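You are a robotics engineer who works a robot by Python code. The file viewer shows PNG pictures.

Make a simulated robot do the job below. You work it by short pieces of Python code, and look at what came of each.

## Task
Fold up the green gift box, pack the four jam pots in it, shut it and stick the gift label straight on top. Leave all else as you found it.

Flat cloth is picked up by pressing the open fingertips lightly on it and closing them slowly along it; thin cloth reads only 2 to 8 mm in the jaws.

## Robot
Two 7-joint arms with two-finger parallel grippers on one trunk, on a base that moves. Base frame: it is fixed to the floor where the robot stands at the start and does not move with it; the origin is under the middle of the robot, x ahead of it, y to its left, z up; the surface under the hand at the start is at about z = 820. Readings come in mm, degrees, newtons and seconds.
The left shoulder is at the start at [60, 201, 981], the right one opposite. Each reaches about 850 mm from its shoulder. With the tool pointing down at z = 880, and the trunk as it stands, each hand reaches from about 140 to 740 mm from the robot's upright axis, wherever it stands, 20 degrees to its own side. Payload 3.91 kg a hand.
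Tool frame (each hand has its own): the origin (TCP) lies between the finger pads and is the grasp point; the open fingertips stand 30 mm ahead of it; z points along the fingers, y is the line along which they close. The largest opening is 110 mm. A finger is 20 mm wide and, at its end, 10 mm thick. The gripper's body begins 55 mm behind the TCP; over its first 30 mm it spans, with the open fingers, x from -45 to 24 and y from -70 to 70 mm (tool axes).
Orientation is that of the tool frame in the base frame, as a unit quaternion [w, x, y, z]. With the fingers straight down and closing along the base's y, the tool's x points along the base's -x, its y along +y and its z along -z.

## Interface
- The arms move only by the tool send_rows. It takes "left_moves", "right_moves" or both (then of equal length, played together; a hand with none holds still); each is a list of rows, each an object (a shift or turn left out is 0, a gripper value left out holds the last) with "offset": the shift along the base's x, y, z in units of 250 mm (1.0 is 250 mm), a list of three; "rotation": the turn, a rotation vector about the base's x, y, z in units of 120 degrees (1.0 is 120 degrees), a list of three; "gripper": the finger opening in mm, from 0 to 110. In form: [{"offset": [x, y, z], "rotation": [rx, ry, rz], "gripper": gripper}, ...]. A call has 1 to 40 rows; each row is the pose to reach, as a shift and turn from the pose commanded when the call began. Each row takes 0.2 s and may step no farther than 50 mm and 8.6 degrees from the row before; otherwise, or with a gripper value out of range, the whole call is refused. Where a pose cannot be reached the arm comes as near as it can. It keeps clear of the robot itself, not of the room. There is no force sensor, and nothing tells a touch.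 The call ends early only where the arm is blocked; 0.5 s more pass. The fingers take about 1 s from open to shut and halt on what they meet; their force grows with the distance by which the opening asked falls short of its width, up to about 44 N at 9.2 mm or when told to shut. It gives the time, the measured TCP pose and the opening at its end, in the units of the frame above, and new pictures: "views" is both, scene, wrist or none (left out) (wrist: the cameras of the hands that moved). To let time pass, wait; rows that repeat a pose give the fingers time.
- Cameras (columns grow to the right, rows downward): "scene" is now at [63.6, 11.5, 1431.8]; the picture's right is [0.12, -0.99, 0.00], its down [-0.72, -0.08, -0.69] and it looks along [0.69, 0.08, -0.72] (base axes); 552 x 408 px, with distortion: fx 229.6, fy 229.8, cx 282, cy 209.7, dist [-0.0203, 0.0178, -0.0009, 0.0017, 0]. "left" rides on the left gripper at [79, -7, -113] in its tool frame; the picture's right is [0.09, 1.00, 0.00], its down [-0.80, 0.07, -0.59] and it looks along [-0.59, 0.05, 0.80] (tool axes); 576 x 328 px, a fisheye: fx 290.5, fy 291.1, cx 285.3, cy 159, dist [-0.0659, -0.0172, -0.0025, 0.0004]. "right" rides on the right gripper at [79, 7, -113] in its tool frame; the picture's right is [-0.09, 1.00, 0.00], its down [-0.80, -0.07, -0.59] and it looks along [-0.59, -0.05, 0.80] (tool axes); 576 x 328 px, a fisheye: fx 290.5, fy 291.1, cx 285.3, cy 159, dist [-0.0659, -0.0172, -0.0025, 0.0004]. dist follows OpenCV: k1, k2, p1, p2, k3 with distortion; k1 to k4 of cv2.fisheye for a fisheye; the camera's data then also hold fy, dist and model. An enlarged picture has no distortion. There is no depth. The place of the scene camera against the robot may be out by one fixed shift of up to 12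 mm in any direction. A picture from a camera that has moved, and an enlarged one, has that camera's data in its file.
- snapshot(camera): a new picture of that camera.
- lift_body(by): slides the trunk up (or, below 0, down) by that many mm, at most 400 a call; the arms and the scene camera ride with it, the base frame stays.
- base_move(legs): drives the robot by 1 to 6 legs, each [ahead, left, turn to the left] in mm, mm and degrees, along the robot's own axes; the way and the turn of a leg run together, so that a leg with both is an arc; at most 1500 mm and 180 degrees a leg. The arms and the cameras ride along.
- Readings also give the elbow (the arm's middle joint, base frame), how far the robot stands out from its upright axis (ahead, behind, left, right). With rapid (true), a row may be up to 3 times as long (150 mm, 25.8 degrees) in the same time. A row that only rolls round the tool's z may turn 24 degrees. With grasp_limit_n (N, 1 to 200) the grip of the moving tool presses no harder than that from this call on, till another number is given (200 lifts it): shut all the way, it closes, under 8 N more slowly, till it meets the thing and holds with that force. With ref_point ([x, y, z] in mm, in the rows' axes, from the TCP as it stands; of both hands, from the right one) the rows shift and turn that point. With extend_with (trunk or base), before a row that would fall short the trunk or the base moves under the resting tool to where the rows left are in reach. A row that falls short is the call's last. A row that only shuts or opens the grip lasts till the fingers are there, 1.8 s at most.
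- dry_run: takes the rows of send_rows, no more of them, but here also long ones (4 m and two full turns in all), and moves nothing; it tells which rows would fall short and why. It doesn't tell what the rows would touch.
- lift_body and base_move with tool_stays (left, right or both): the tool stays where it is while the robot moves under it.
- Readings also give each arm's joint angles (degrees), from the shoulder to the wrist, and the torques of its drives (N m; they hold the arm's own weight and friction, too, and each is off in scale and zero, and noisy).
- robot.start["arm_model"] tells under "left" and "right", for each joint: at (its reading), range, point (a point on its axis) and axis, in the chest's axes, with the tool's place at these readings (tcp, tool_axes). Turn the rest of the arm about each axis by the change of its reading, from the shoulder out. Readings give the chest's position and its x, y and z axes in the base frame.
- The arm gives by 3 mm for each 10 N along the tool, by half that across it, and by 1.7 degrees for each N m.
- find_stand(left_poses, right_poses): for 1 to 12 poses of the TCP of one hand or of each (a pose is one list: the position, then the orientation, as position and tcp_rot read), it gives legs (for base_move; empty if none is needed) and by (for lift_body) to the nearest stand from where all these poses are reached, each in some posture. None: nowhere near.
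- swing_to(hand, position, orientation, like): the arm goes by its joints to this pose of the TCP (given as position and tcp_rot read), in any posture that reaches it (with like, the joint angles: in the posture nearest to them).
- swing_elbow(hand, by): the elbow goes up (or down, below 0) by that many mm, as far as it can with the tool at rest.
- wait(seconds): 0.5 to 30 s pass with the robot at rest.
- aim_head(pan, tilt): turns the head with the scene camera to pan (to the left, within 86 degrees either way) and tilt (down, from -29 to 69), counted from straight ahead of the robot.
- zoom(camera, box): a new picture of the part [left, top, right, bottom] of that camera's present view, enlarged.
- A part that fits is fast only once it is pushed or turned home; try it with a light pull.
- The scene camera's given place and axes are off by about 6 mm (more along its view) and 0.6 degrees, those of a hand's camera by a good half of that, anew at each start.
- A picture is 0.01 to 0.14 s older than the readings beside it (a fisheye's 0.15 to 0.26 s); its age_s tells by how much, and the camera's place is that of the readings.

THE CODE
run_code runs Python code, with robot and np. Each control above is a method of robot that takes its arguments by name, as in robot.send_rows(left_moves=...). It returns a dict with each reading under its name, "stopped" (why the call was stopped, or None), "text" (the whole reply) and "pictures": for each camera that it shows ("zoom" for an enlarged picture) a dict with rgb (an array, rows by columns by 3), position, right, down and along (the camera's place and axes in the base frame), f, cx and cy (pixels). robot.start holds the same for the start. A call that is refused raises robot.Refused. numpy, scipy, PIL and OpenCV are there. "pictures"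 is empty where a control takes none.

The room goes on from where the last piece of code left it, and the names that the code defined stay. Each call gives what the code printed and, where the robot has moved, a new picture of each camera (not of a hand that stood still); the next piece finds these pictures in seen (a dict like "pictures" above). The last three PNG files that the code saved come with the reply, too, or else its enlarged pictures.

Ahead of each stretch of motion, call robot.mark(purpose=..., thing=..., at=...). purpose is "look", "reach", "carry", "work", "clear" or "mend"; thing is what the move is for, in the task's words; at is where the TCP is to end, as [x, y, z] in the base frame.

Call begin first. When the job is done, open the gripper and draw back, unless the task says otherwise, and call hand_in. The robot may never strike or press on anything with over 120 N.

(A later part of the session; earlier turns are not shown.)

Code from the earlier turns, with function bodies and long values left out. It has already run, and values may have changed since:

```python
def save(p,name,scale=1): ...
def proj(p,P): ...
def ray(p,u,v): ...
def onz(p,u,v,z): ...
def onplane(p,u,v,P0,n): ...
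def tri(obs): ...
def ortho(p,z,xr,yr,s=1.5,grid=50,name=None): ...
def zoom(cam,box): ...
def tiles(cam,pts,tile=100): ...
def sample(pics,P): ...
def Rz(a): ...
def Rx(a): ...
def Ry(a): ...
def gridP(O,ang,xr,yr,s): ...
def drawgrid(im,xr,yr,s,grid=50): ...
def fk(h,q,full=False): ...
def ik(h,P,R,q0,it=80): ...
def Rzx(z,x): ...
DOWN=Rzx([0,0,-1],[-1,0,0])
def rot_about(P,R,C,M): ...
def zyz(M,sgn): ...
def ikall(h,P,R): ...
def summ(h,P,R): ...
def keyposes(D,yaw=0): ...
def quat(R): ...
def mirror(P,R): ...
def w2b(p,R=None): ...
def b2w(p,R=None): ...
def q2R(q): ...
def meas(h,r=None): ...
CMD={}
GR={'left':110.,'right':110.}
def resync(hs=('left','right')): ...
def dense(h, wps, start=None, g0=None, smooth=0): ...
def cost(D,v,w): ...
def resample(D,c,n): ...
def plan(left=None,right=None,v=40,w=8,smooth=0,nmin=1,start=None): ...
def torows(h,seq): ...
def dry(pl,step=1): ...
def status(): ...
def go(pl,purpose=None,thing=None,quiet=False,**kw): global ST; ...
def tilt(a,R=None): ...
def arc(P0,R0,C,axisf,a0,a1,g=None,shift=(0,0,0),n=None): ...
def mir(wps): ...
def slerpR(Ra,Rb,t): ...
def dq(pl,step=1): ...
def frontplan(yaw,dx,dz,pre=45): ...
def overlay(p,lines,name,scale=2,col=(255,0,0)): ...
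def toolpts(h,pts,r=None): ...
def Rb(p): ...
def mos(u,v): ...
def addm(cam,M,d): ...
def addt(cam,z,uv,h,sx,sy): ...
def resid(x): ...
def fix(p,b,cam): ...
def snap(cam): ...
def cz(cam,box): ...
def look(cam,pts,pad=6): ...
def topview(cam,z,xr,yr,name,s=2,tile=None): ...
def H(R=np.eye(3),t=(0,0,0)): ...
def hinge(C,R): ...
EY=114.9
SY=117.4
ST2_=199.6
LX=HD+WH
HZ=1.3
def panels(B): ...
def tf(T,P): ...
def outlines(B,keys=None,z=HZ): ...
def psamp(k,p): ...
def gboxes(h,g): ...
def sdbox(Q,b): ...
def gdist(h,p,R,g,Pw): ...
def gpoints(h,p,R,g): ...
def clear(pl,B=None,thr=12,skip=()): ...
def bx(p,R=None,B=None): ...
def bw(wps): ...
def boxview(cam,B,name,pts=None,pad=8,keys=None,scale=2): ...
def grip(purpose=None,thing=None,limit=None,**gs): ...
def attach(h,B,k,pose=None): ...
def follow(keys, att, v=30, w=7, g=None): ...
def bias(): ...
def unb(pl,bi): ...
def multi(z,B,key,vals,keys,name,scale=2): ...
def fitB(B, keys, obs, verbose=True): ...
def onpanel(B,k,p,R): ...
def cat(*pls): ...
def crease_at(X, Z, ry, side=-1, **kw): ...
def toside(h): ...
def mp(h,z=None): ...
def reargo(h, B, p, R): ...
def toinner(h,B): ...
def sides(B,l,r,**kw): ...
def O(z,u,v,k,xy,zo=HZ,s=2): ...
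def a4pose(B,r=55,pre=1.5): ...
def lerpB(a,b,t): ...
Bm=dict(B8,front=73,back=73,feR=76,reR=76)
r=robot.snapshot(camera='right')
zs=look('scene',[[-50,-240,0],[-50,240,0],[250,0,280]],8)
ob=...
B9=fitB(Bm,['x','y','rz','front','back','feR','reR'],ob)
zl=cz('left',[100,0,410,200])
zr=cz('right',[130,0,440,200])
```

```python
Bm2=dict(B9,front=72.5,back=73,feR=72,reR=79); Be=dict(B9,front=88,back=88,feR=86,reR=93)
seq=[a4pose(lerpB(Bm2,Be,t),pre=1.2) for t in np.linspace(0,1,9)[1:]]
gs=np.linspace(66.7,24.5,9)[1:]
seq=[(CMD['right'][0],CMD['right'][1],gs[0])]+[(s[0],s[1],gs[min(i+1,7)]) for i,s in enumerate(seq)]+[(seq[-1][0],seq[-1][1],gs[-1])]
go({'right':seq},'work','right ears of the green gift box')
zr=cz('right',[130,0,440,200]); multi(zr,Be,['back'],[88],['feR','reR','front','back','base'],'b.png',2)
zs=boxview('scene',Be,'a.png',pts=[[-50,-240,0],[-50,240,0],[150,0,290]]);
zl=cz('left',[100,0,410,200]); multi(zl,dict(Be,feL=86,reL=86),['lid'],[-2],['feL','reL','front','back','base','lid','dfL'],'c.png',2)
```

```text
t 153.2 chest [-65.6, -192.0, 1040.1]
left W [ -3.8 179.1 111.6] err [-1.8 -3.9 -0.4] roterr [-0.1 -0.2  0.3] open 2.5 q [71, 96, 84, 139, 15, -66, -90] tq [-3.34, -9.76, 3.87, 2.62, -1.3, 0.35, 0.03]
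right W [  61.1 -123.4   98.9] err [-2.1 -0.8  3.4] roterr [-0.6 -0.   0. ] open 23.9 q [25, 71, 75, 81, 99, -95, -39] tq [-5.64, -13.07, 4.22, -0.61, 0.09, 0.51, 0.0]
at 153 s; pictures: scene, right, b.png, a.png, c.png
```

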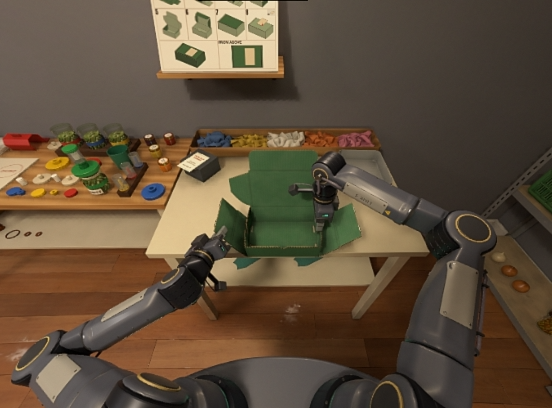

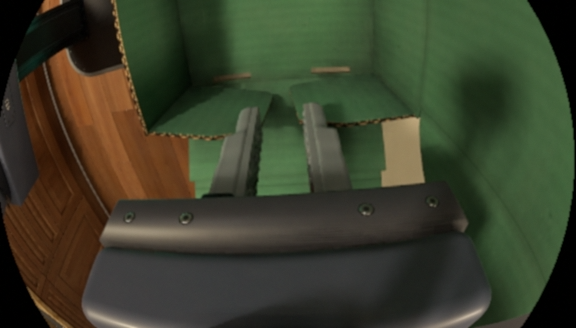

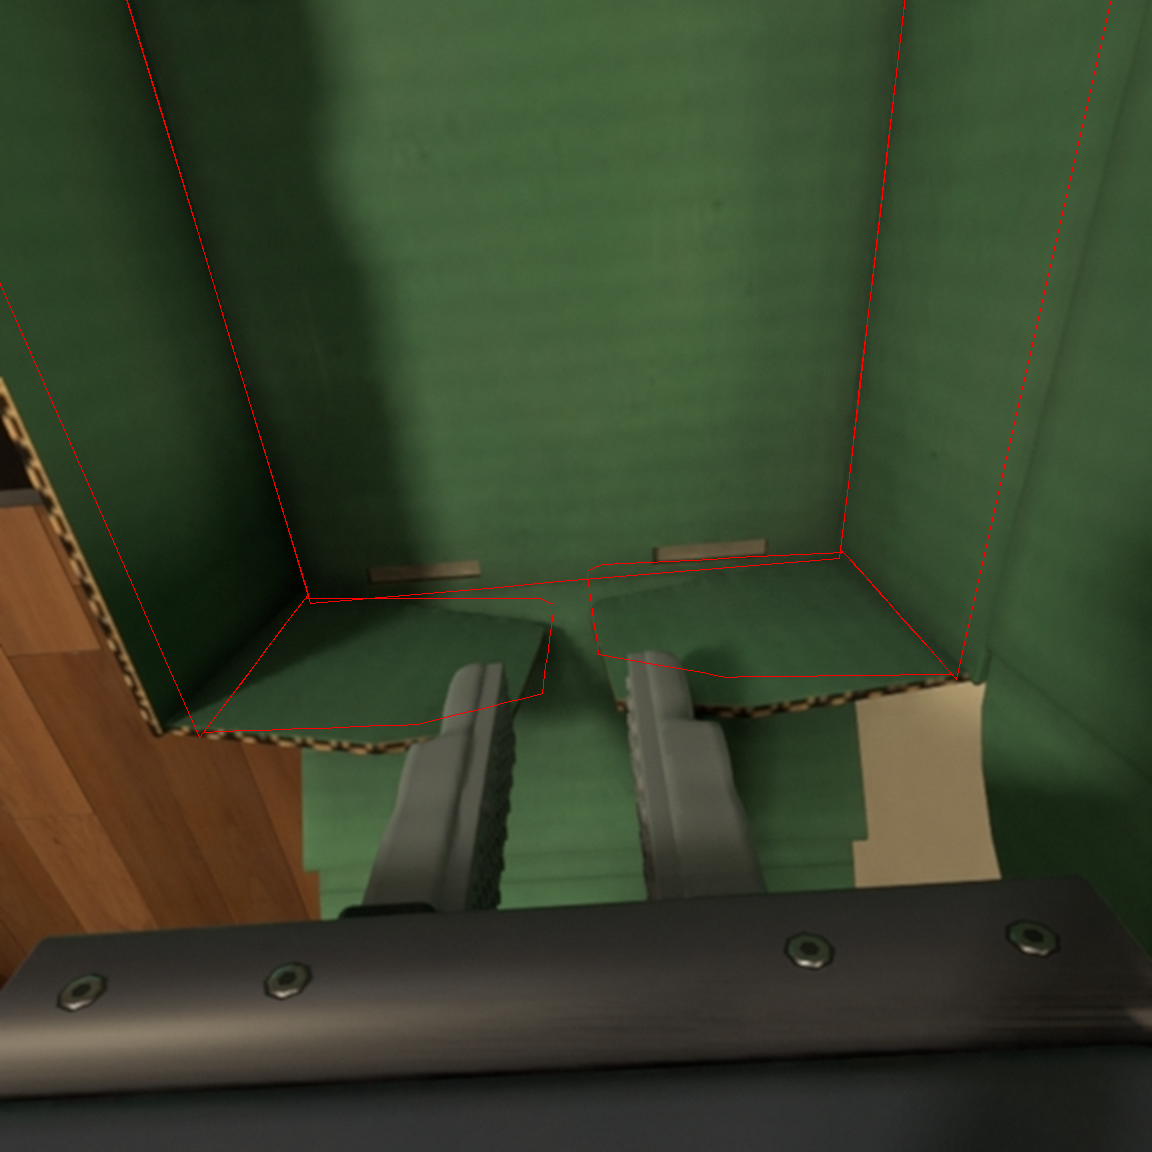

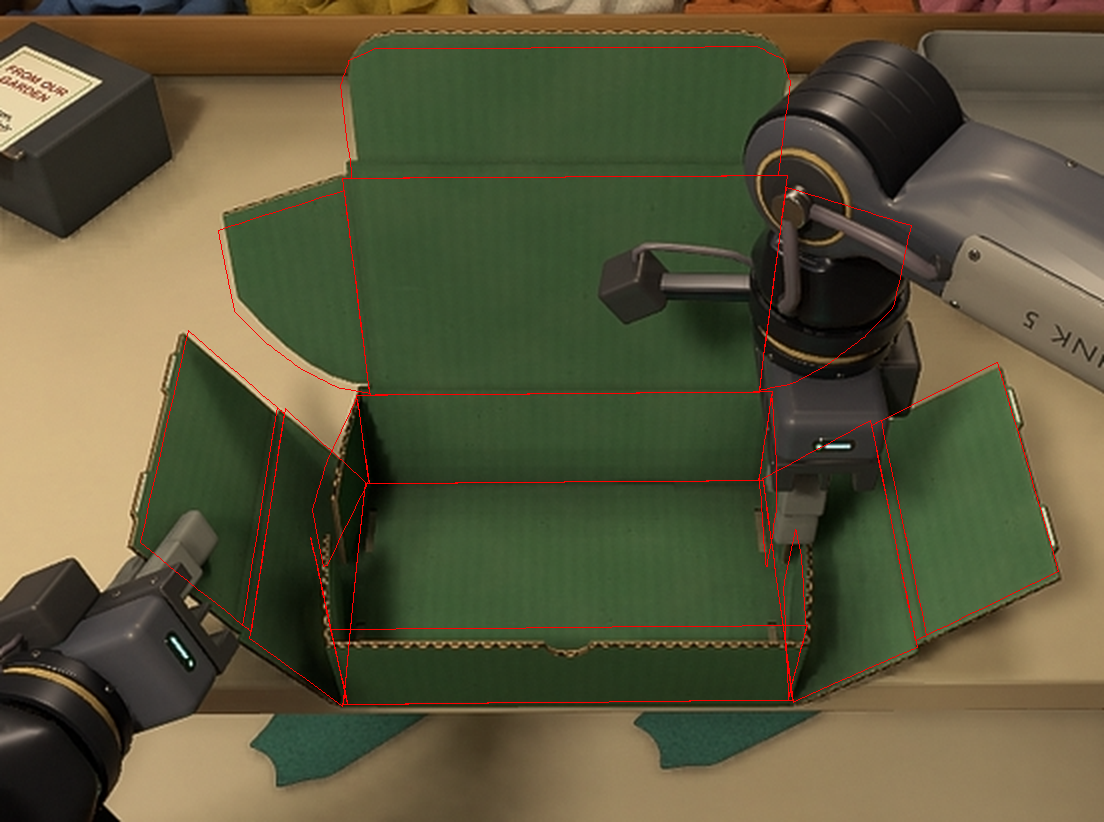

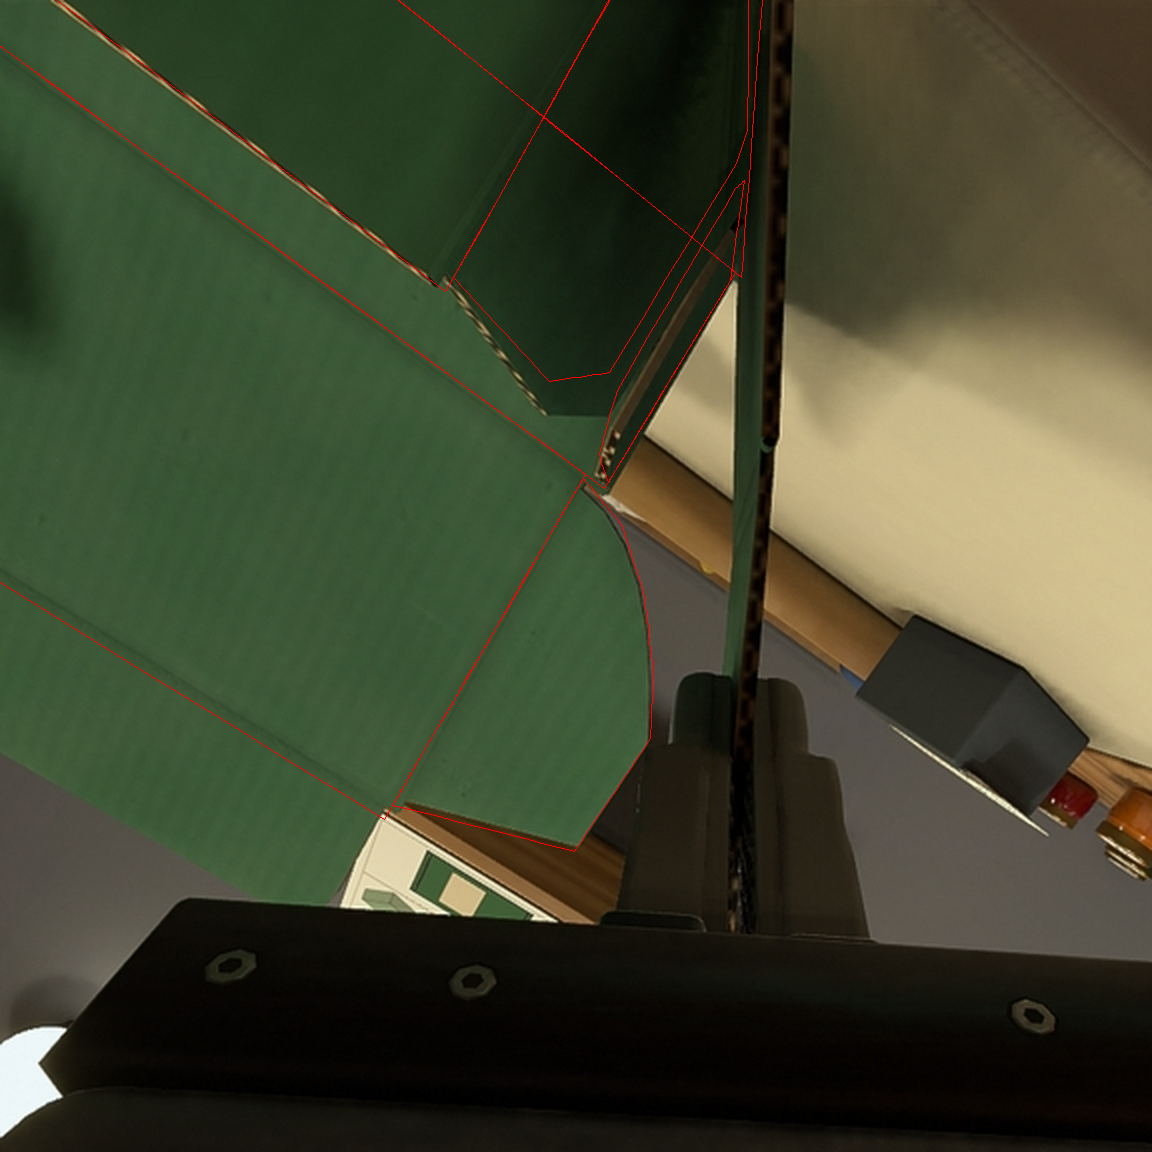

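```python
ob=[O(zr,372,750,'feR',(-143,-159)),O(zr,547,626,'feR',(-81,-184.3)),O(zr,160,734,'front',(-LX,-EY)),
O(zr,620,707,'reR',(130,-184.3)),O(zr,593,605,'reR',(81,-184.3)),O(zr,742,712,'reR',(143,-159)),O(zr,980,680,'back',(LX,-EY)),
O(zr,425,572,'base',(-38.7,-111.2),2.5),O(zr,710,550,'base',(38.7,-111.2),2.5),O(zs,370,532,'base',(38.7,111.2),2.5),O(zs,329,644,'front',(-LX,EY)),O(zs,808,644,'front',(-LX,-EY)),O(zs,357,388,'back',(LX,EY))]
B10=fitB(Be,['x','y','rz','front','back','feR','reR'],ob)
for k,sx in (('feR',-1),('reR',1)):
    T=panels(B10)[k][0]; print(k,tf(T,[[sx*130,-184.3,HZ],[sx*143,-159,HZ],[sx*81,-184.3,HZ]]))
zz=cz('right',[225,85,345,150]); multi(zz,B10,['lid'],[0],['feR','reR'],'b.png',2)
```

```text
{'x': 61.8, 'y': -7.1, 'rz': 0.4, 'front': 81.5, 'back': 84.4, 'feR': 83.2, 'reR': 85.0} res [0.9 0.7 0.8 1.3 1.7 1.5 0.8 0.3 0.5 1.4 0.7 0.9 0.7]
feR [[  48.64 -130.24   67.11]
 [  21.84 -127.44   76.24]
 [  55.91 -130.19   18.65]]
reR [[  73.14 -127.98   64.03]
 [  99.49 -125.59   74.49]
 [  68.32 -128.01   15.27]]
at 153 s; pictures: b.png
```

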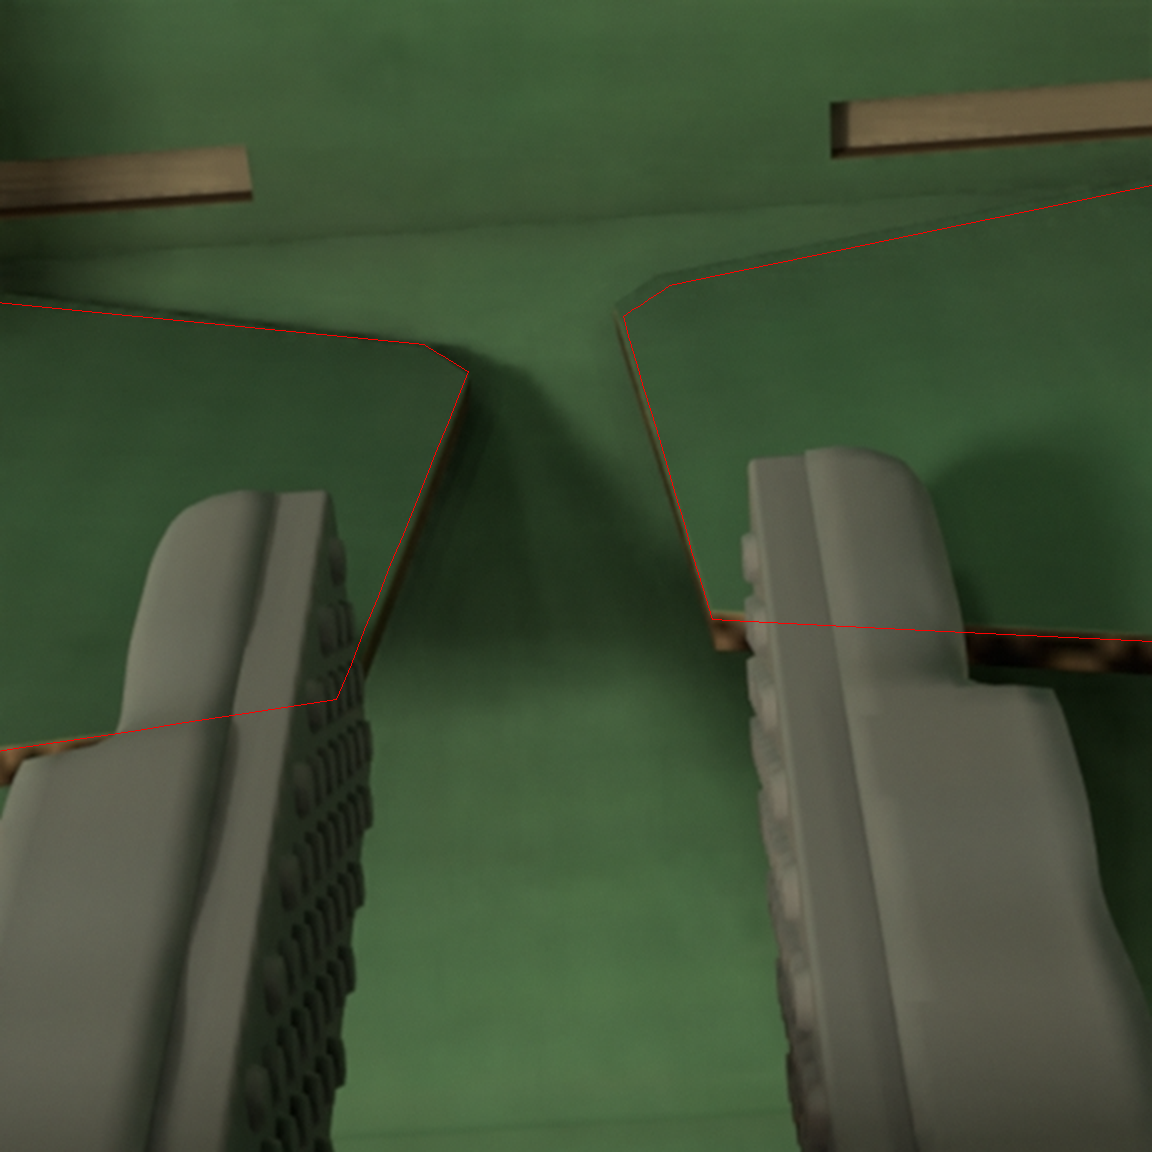

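```python
p,R=CMD['right']; d=np.array([1.8,3,-4.2])
seq=[(p,R,21.2),(p+d*.35,R,17.8),(p+d*.7,R,14.4),(p+d,R,14.4),(p+d,R,14.4)]
go({'right':seq},'work','right ears of the green gift box')
B11=dict(B10,front=87,back=87,feR=86,reR=88)
zr=cz('right',[130,0,440,200]); multi(zr,B11,['back'],[87],['feR','reR','front','back','base'],'b.png',2)
zs=boxview('scene',B11,'a.png',pts=[[-50,-240,0],[-50,240,0],[150,0,290]]);
```

```text
t 154.5 chest [-66.0, -192.0, 1040.1]
left W [ -3.9 179.2 111.7] err [-1.9 -3.8 -0.3] roterr [-0.  -0.3  0.4] open 2.5 q [71, 96, 84, 139, 14, -67, -90] tq [-3.67, -9.95, 3.91, 2.7, -1.19, 0.39, 0.02]
right W [  62.1 -122.6   97. ] err [-2.9 -3.   5.7] roterr [-0.3  0.   0. ] open 13.8 q [25, 71, 75, 80, 99, -95, -39] tq [-5.51, -11.91, 3.6, -1.49, -0.37, 0.88, -0.02]
at 155 s; pictures: scene, right, b.png, a.png
```

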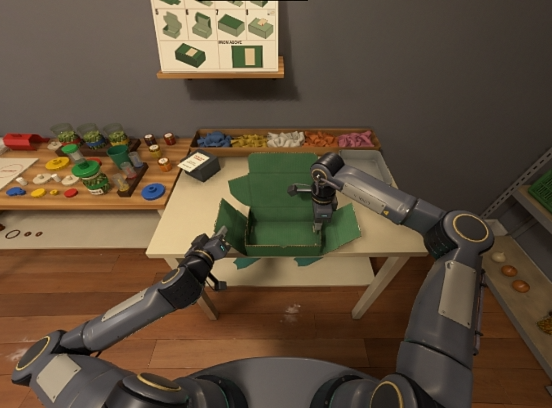

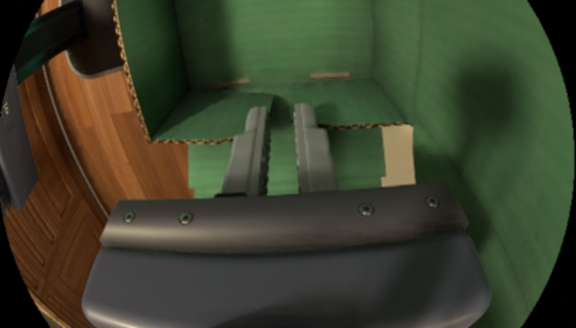

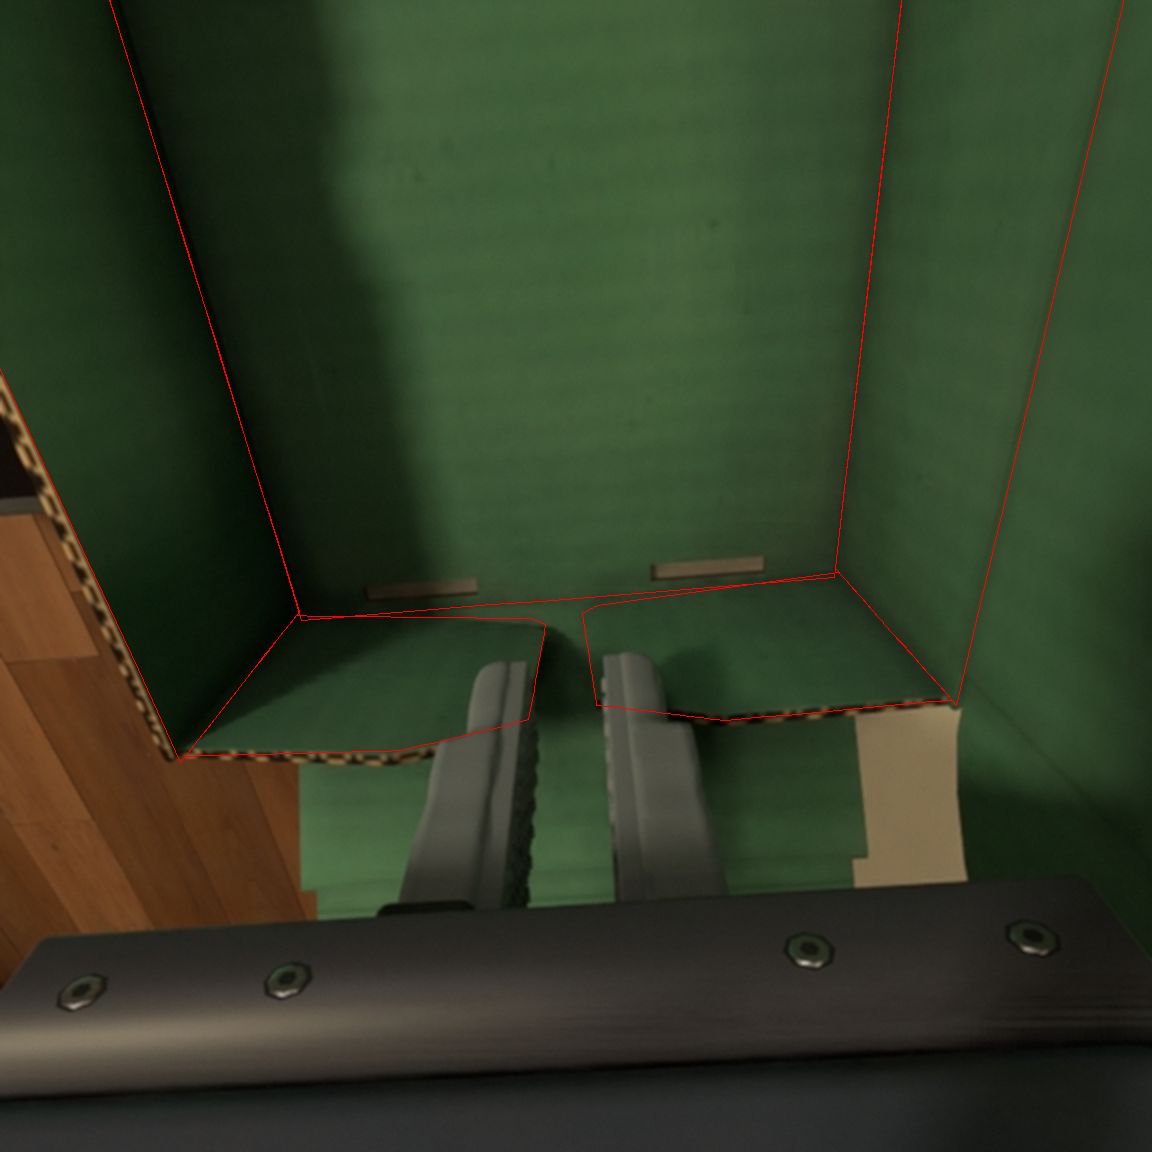

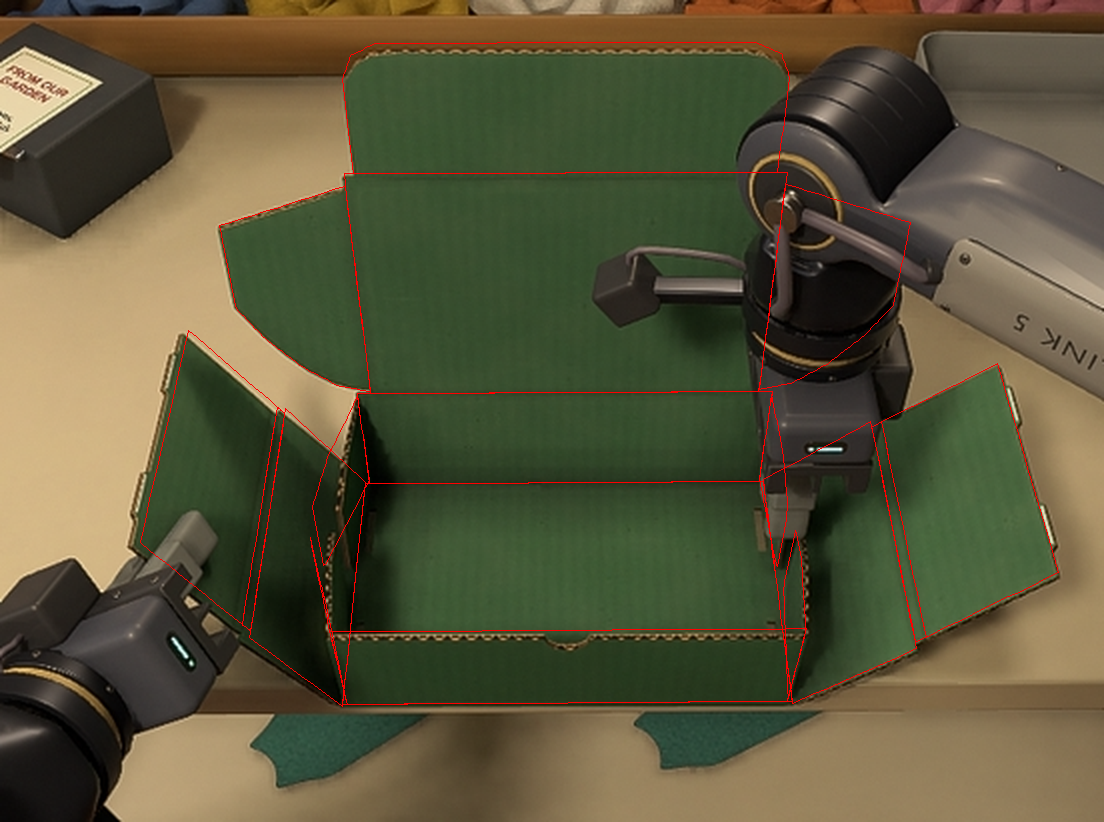

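```python
BOX=dict(B11,front=85.5,back=87,feR=85,reR=88,lid=0,feL=87,reL=87,soL=43,soR=41,z=0)
def rollpose(B,side,so,phi,tau,r,g=None,stand=0,X=0,gap=2.0):
    s=1 if side=='L' else -1
    Bq=dict(B,x=0,y=0,rz=0,soL=so,ssL=phi/2,siL=phi/2); T=panels(Bq)['siL'][0]
    C=tf(T,[X,ST2_+r,0]); n=-T[:3,2]; R=Rx(-tau)@DOWN; y=R[:,1]; z=R[:,2]
    tip=C+n*(5*abs(n@y)+stand)          # centre of the inner finger's end face
    pad=tip+5*y
    if g is None: g=(SY+HZ+gap-pad[1])/y[1]
    p=pad+y*g/2-30*z
    if s<0: p,R=mirror(p,R)
    return bx(p,R,B)+(float(g),), dict(B,**{'so'+side:so,'ss'+side:phi/2,'si'+side:phi/2})
KEY=np.array([[43,0,47,40,52],[65,5,33,40,52],[89,16,25,40,52],[89,50,25,40,52],[89.5,90,25,39,50],[90,115,22,40,0],[90,140,15,43,0],[90,162,6,47,0],[90,174,0,50,0]])
def rollseq(B,side,i0,i1,n):
    out=[];Bs=[]
    for t in np.linspace(i0,i1,n+1)[1:]:
        k=[np.interp(t,np.arange(len(KEY)),KEY[:,j]) for j in range(5)]
        if t<=4: g=k[4]
        else:
            g=rollpose(B,side,*k[:4],None)[0][2]
            if t<5: g=max(g,50+(g-50)*(t-4))
        w,b=rollpose(B,side,*k[:4],g); out.append(w); Bs.append(b)
    return out,Bs
seq,Bs=rollseq(BOX,'L',0,8,24)
for w,b in list(zip(seq,Bs))[::2]: print(np.round(w[0],1),round(w[2],1),round(b['soL']),round(2*b['ssL']))
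clear({'left':seq},lambda i:Bs[i],thr=15)
# back to rest, release, go round
BI=bias(); AS={'left':('siL',attach('left',dict(BOX,soL=63.5,ssL=-1.5,siL=-2),'siL',mp('left')))}
plr,_=follow([dict(BOX,soL=63.5,ssL=-1.5,siL=-2),dict(BOX,soL=46)],AS,g=0,v=26); plr=unb(plr,BI)
p,R=plr['left'][-1][:2]; w0=rollpose(BOX,'L',43,0,47,40,52,stand=14)[0]
st={'left':[(p,R,34)]}
pla=plan(left=[(p-50*R[:,2],R,34),(p+[-45,50,5],slerpR(R,w0[1],.3),40),(w0[0]+[-50,48,8],slerpR(R,w0[1],.8),52),(w0[0]-22*w0[1][:,2],w0[1],52),w0],smooth=8,w=8.2,start=st)
clear({'left':pla['left'][1:]},dict(BOX,soL=44)); print(dq(cat(plr,pla))); print(dq(cat(plr,pla,{'left':seq})))
```

```text
[ 60.2 235.4  93.6] 52.0 50 2
[ 60.4 206.6 119.7] 52.0 65 5
[ 60.7 167.1 135. ] 52.0 81 12
[ 60.9 137.2 135.2] 52.0 89 27
[ 61.  121.4 125.3] 52.0 89 50
[ 61.  109.8 108.2] 50.7 89 77
[ 61.1 105.5  95.2] 48.9 90 98
[ 61.1 103.6  85.5] 45.7 90 115
[ 61.1 102.8  77. ] 41.3 90 132
[ 61.1 103.1  69.5] 34.3 90 147
[ 61.1 104.2  63.3] 25.2 90 162
[ 61.1 105.   60. ] 19.4 90 170
clear(24 rows): left-f--siL -1.8@0; left-f+-soL 2.0@23; left-f+-ssL 2.0@23; left-f+-feL 0.9@23; left-f+-reL 0.9@23; left-f--ssL 5.2@23; left-f+-siL 8.4@23; left-f--soL 11.6@23; left-f--feL 12.5@23; left-f--reL 12.5@23
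clear(10 rows): left-f--siL 8.0@1
OK
OK
at 155 s; pictures: scene
```

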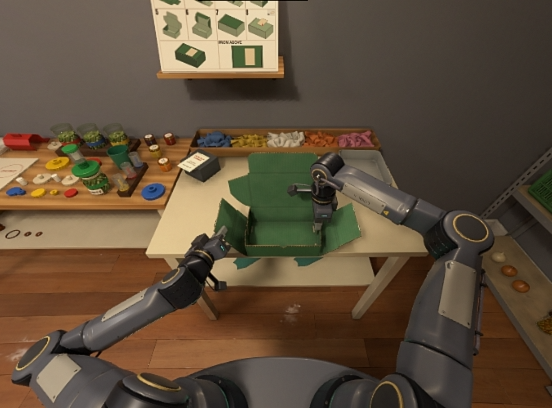

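```python
go(plr,'work','left side wall of the green gift box',quiet=True)
grip('reach','left side wall of the green gift box',left=34)
p,R=CMD['left']
pla=plan(left=[(p-50*R[:,2],R,34),(p+[-45,50,5],slerpR(R,w0[1],.3),40),(w0[0]+[-50,48,8],slerpR(R,w0[1],.8),52),(w0[0]-22*w0[1][:,2],w0[1],52),w0],smooth=8,w=8.2)
go(pla,'reach','left side wall of the green gift box')
zl=cz('left',[130,0,440,200]); multi(zl,BOX,['soL'],[38,43,48],['soL','siL','feL','front','base'],'b.png',2)
zs=boxview('scene',BOX,'a.png',pts=[[-50,-240,0],[-50,300,0],[150,0,290]]);
```

```text
t 157.3 chest [-66.1, -191.8, 1040.2]
left W [ -4.2 209.1  89.3] err [-2.  -2.2  0.7] roterr [-0.1 -0.1  0.2] open 34.4 q [84, 102, 82, 136, 16, -48, -88] tq [-3.64, -8.87, 4.04, 3.34, -0.84, 0.45, 0.08]
right W [  62.9 -120.9   96.3] err [-2.1 -1.4  5. ] roterr [-0.3 -0.1  0. ] open 13.9 q [25, 71, 75, 80, 99, -95, -39] tq [-4.29, -12.54, 3.08, -1.7, -0.3, 0.59, -0.08]
t 160.4 chest [-65.3, -191.4, 1041.2]
left W [ 57.7 255.7  71.4] err [-2.4 -0.9  3.8] roterr [0.2 0.2 0.4] open 52.3 q [29, 48, 12, 74, 18, 68, -28] tq [-7.12, -14.42, 3.2, -2.19, 0.8, 0.23, -0.02]
right W [  63.4 -120.7   96.4] err [-1.6 -1.1  5.1] roterr [-0.3 -0.1  0. ] open 13.9 q [25, 72, 75, 80, 98, -95, -39] tq [-4.59, -11.71, 3.04, -0.82, 0.1, 0.51, -0.12]
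at 160 s; pictures: scene, left, b.png, a.png
```

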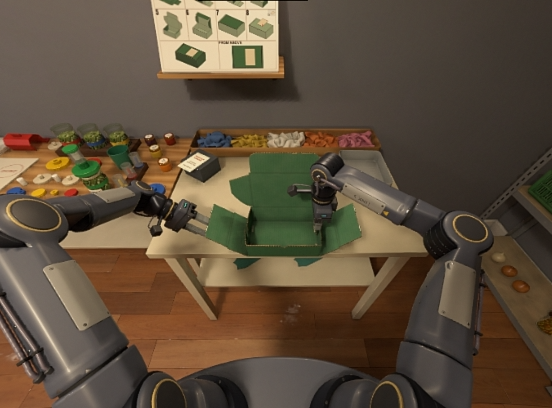

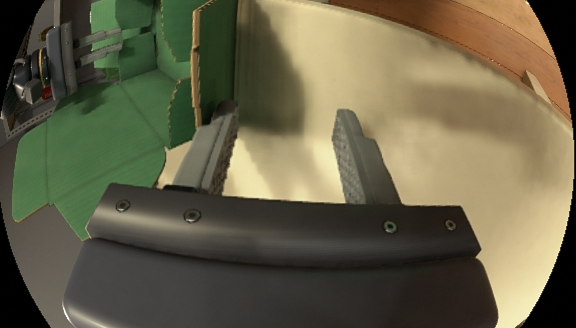

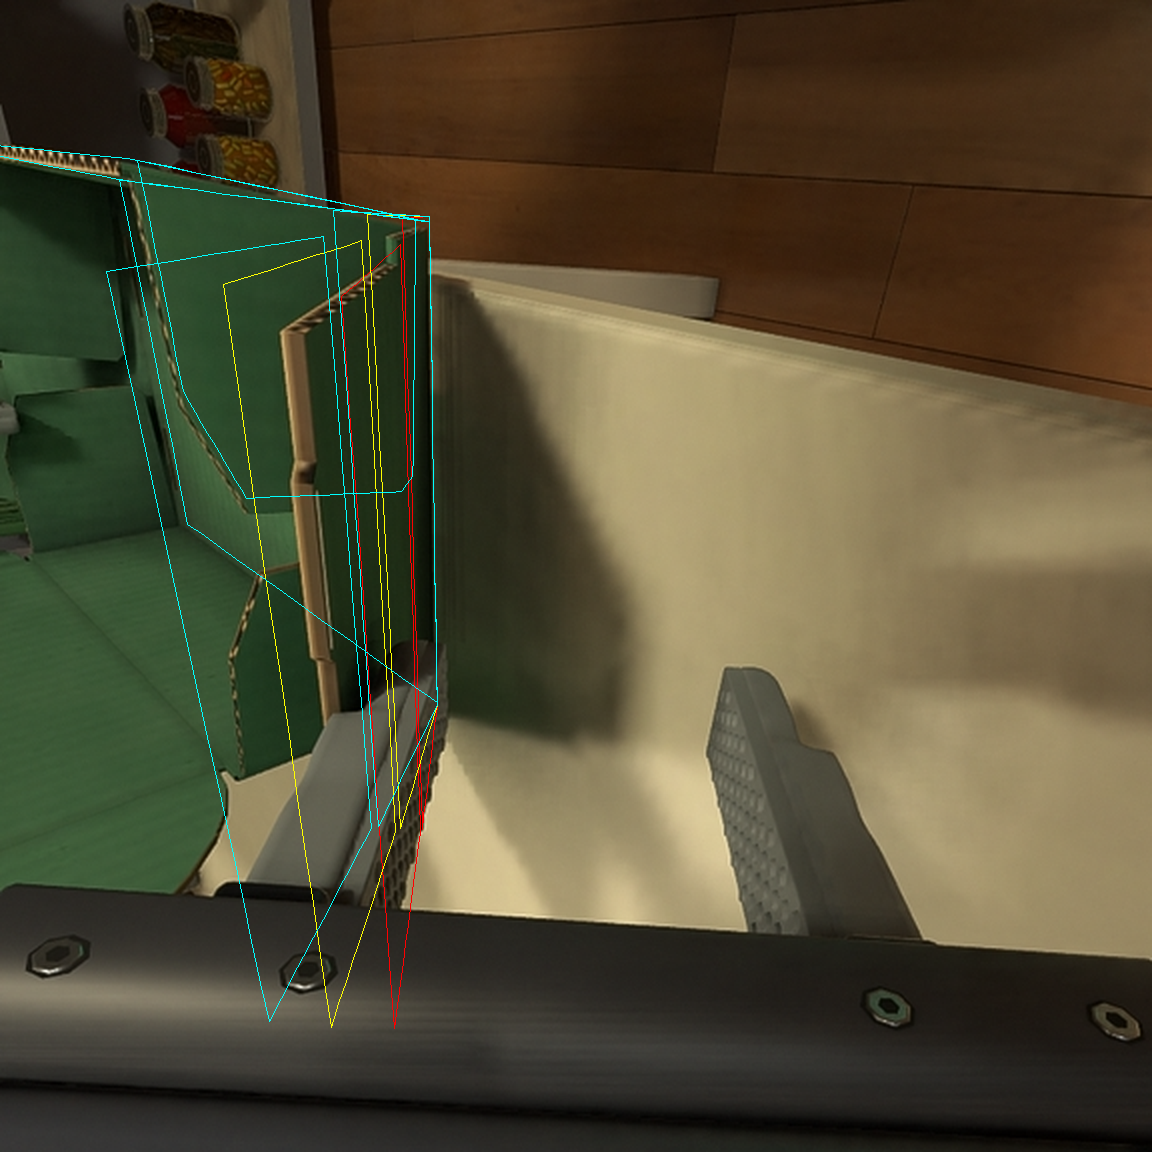

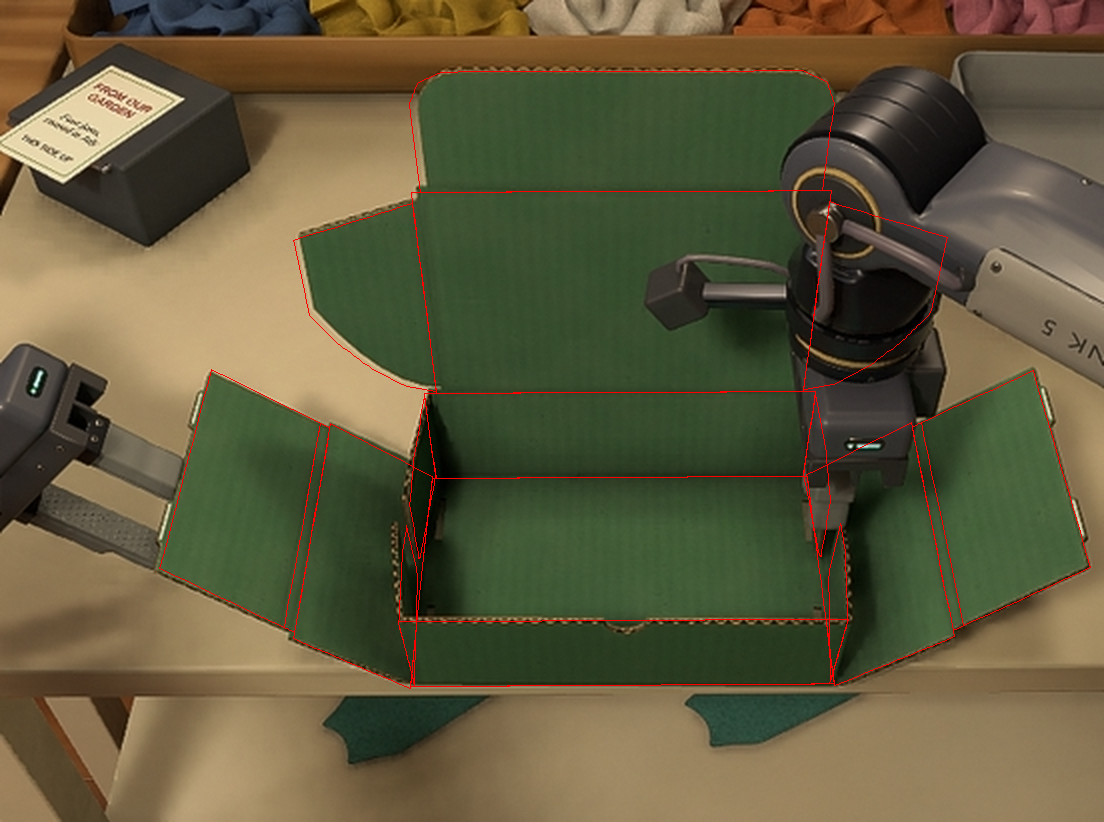

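```python
BL={'left':np.array([-2,-2,1.5]),'right':np.array([-2,-1,0.5])}
seq,Bs=rollseq(BOX,'L',0,3,11)
go(unb({'left':seq},BL),'work','left side wall of the green gift box')
zl=cz('left',[110,0,440,200]); multi(zl,Bs[-1],['lid'],[0],['soL','ssL','siL','feL','reL','front','base'],'b.png',2)
zs=boxview('scene',Bs[-1],'a.png',pts=[[-50,-240,0],[-50,240,0],[150,0,290]]);
```

```text
t 163.0 chest [-65.0, -193.3, 1041.7]
left W [ 60.3 120.  124.4] err [-2.6 -3.4  0.6] roterr [0.2 0.1 0.3] open 52.1 q [-1, 41, 4, 83, 2, 56, 3] tq [-7.54, -14.1, 3.08, -5.59, 1.02, -0.23, 0.02]
right W [  62.9 -120.6   96.3] err [-2.1 -1.1  5. ] roterr [-0.3 -0.1  0. ] open 13.8 q [25, 72, 75, 80, 98, -95, -39] tq [-4.85, -12.21, 3.38, -1.04, 0.02, 0.27, 0.0]
at 163 s; pictures: scene, left, b.png, a.png
```

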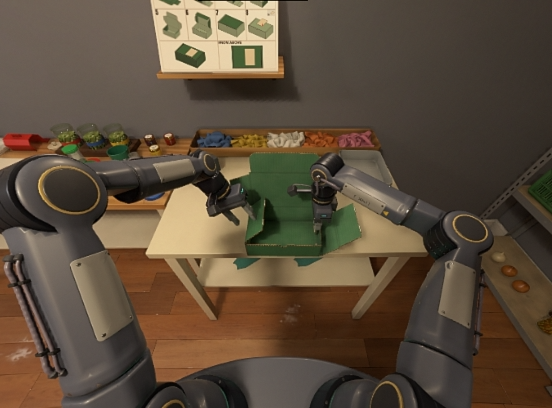

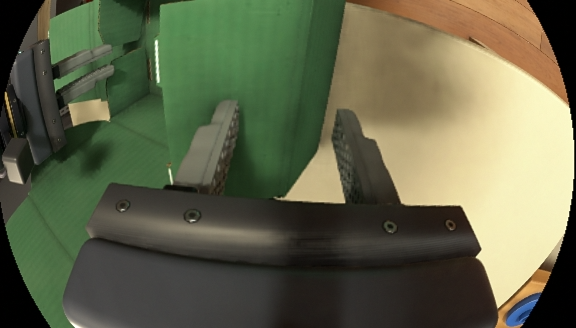

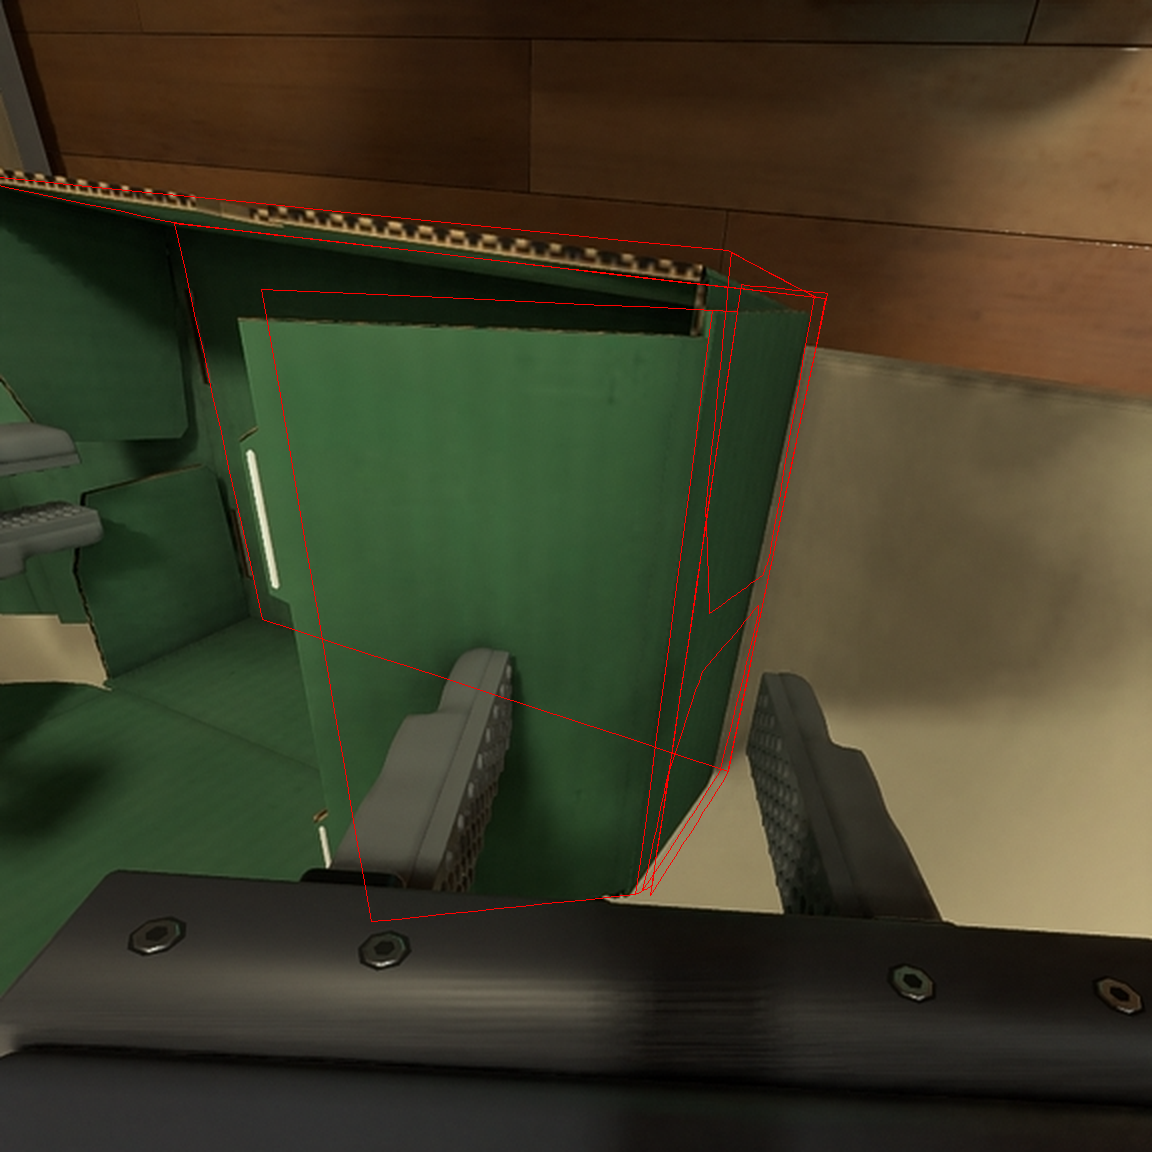

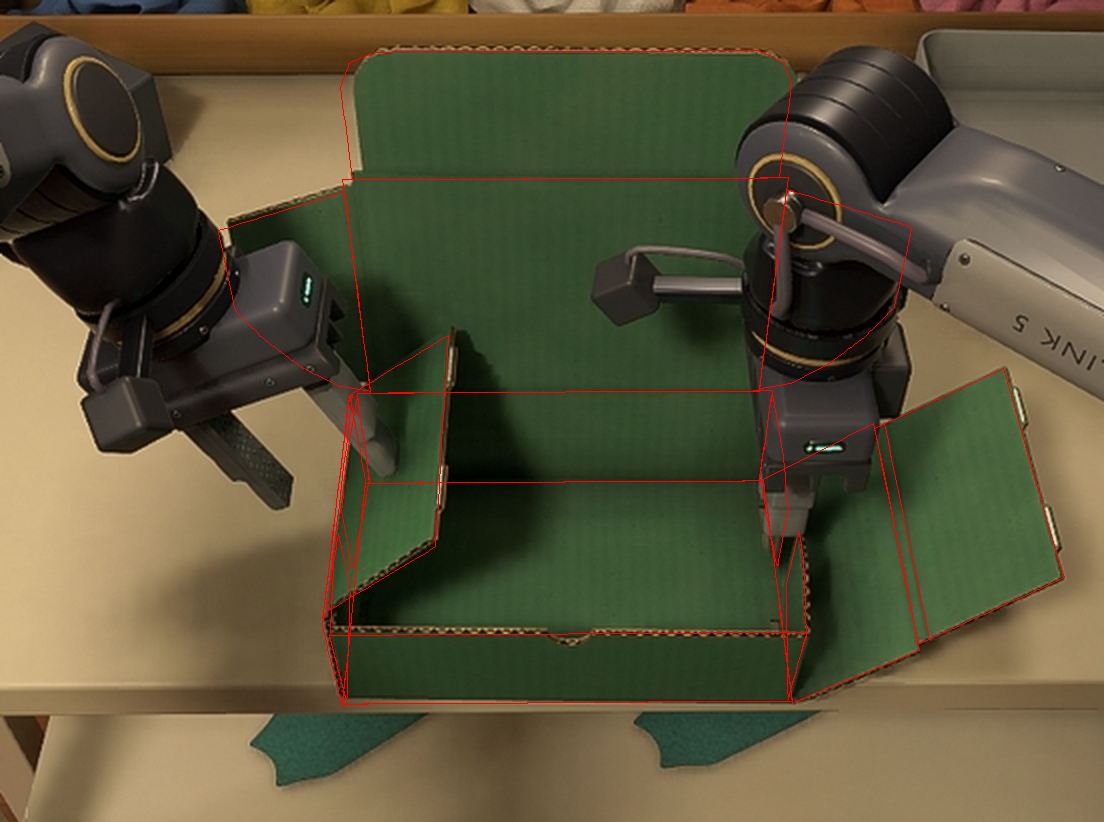

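```python
BOX=dict(BOX,x=63.7,rz=-0.6,y=-7.5)
seq,Bs=rollseq(BOX,'L',3,6,9)
seq=[(s[0],s[1],s[2]) for s in seq]; print([round(s[2],1) for s in seq])
# keep gripper steps at 3 mm or more
def steps(seq,g0,lead=0):
    out=[];g=g0
    for i,s in enumerate(seq):
        t=seq[min(i+lead,len(seq)-1)][2]
        if abs(t-g)>=3.05: g=t
        out.append((s[0],s[1],g))
    return out
seq=steps(seq,GR['left']); print([round(s[2],1) for s in seq])
go(unb({'left':seq},BL),'work','left inner wall of the green gift box')
zl=cz('left',[110,0,440,200]); multi(zl,Bs[-1],['lid'],[0],['soL','ssL','siL','feL','reL','front','base'],'b.png',2)
zs=boxview('scene',Bs[-1],'a.png',pts=[[-50,-140,0],[-50,200,0],[150,0,150]]);
```

```text
[51.3, 50.7, 50.0, 48.9, 47.7, 45.7, 44.0, 41.3, 37.9]
[52.0, 52.0, 52.0, 48.9, 48.9, 45.7, 45.7, 41.3, 37.9]
t 165.3 chest [-64.8, -193.8, 1041.6]
left W [ 65.2 101.2  73.3] err [-1.6 -3.5  1.9] roterr [-0.4 -0.1  0. ] open 38.1 q [-8, 47, -2, 82, -4, 51, 9] tq [-5.45, -13.98, 0.47, -3.77, -0.53, 0.06, 0.05]
right W [  63.3 -121.    96. ] err [-1.7 -1.4  4.7] roterr [-0.3 -0.2 -0.2] open 13.8 q [25, 72, 75, 80, 98, -95, -39] tq [-4.08, -12.71, 3.19, -0.6, 0.15, 0.05, 0.03]
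at 165 s; pictures: scene, left, b.png, a.png
```

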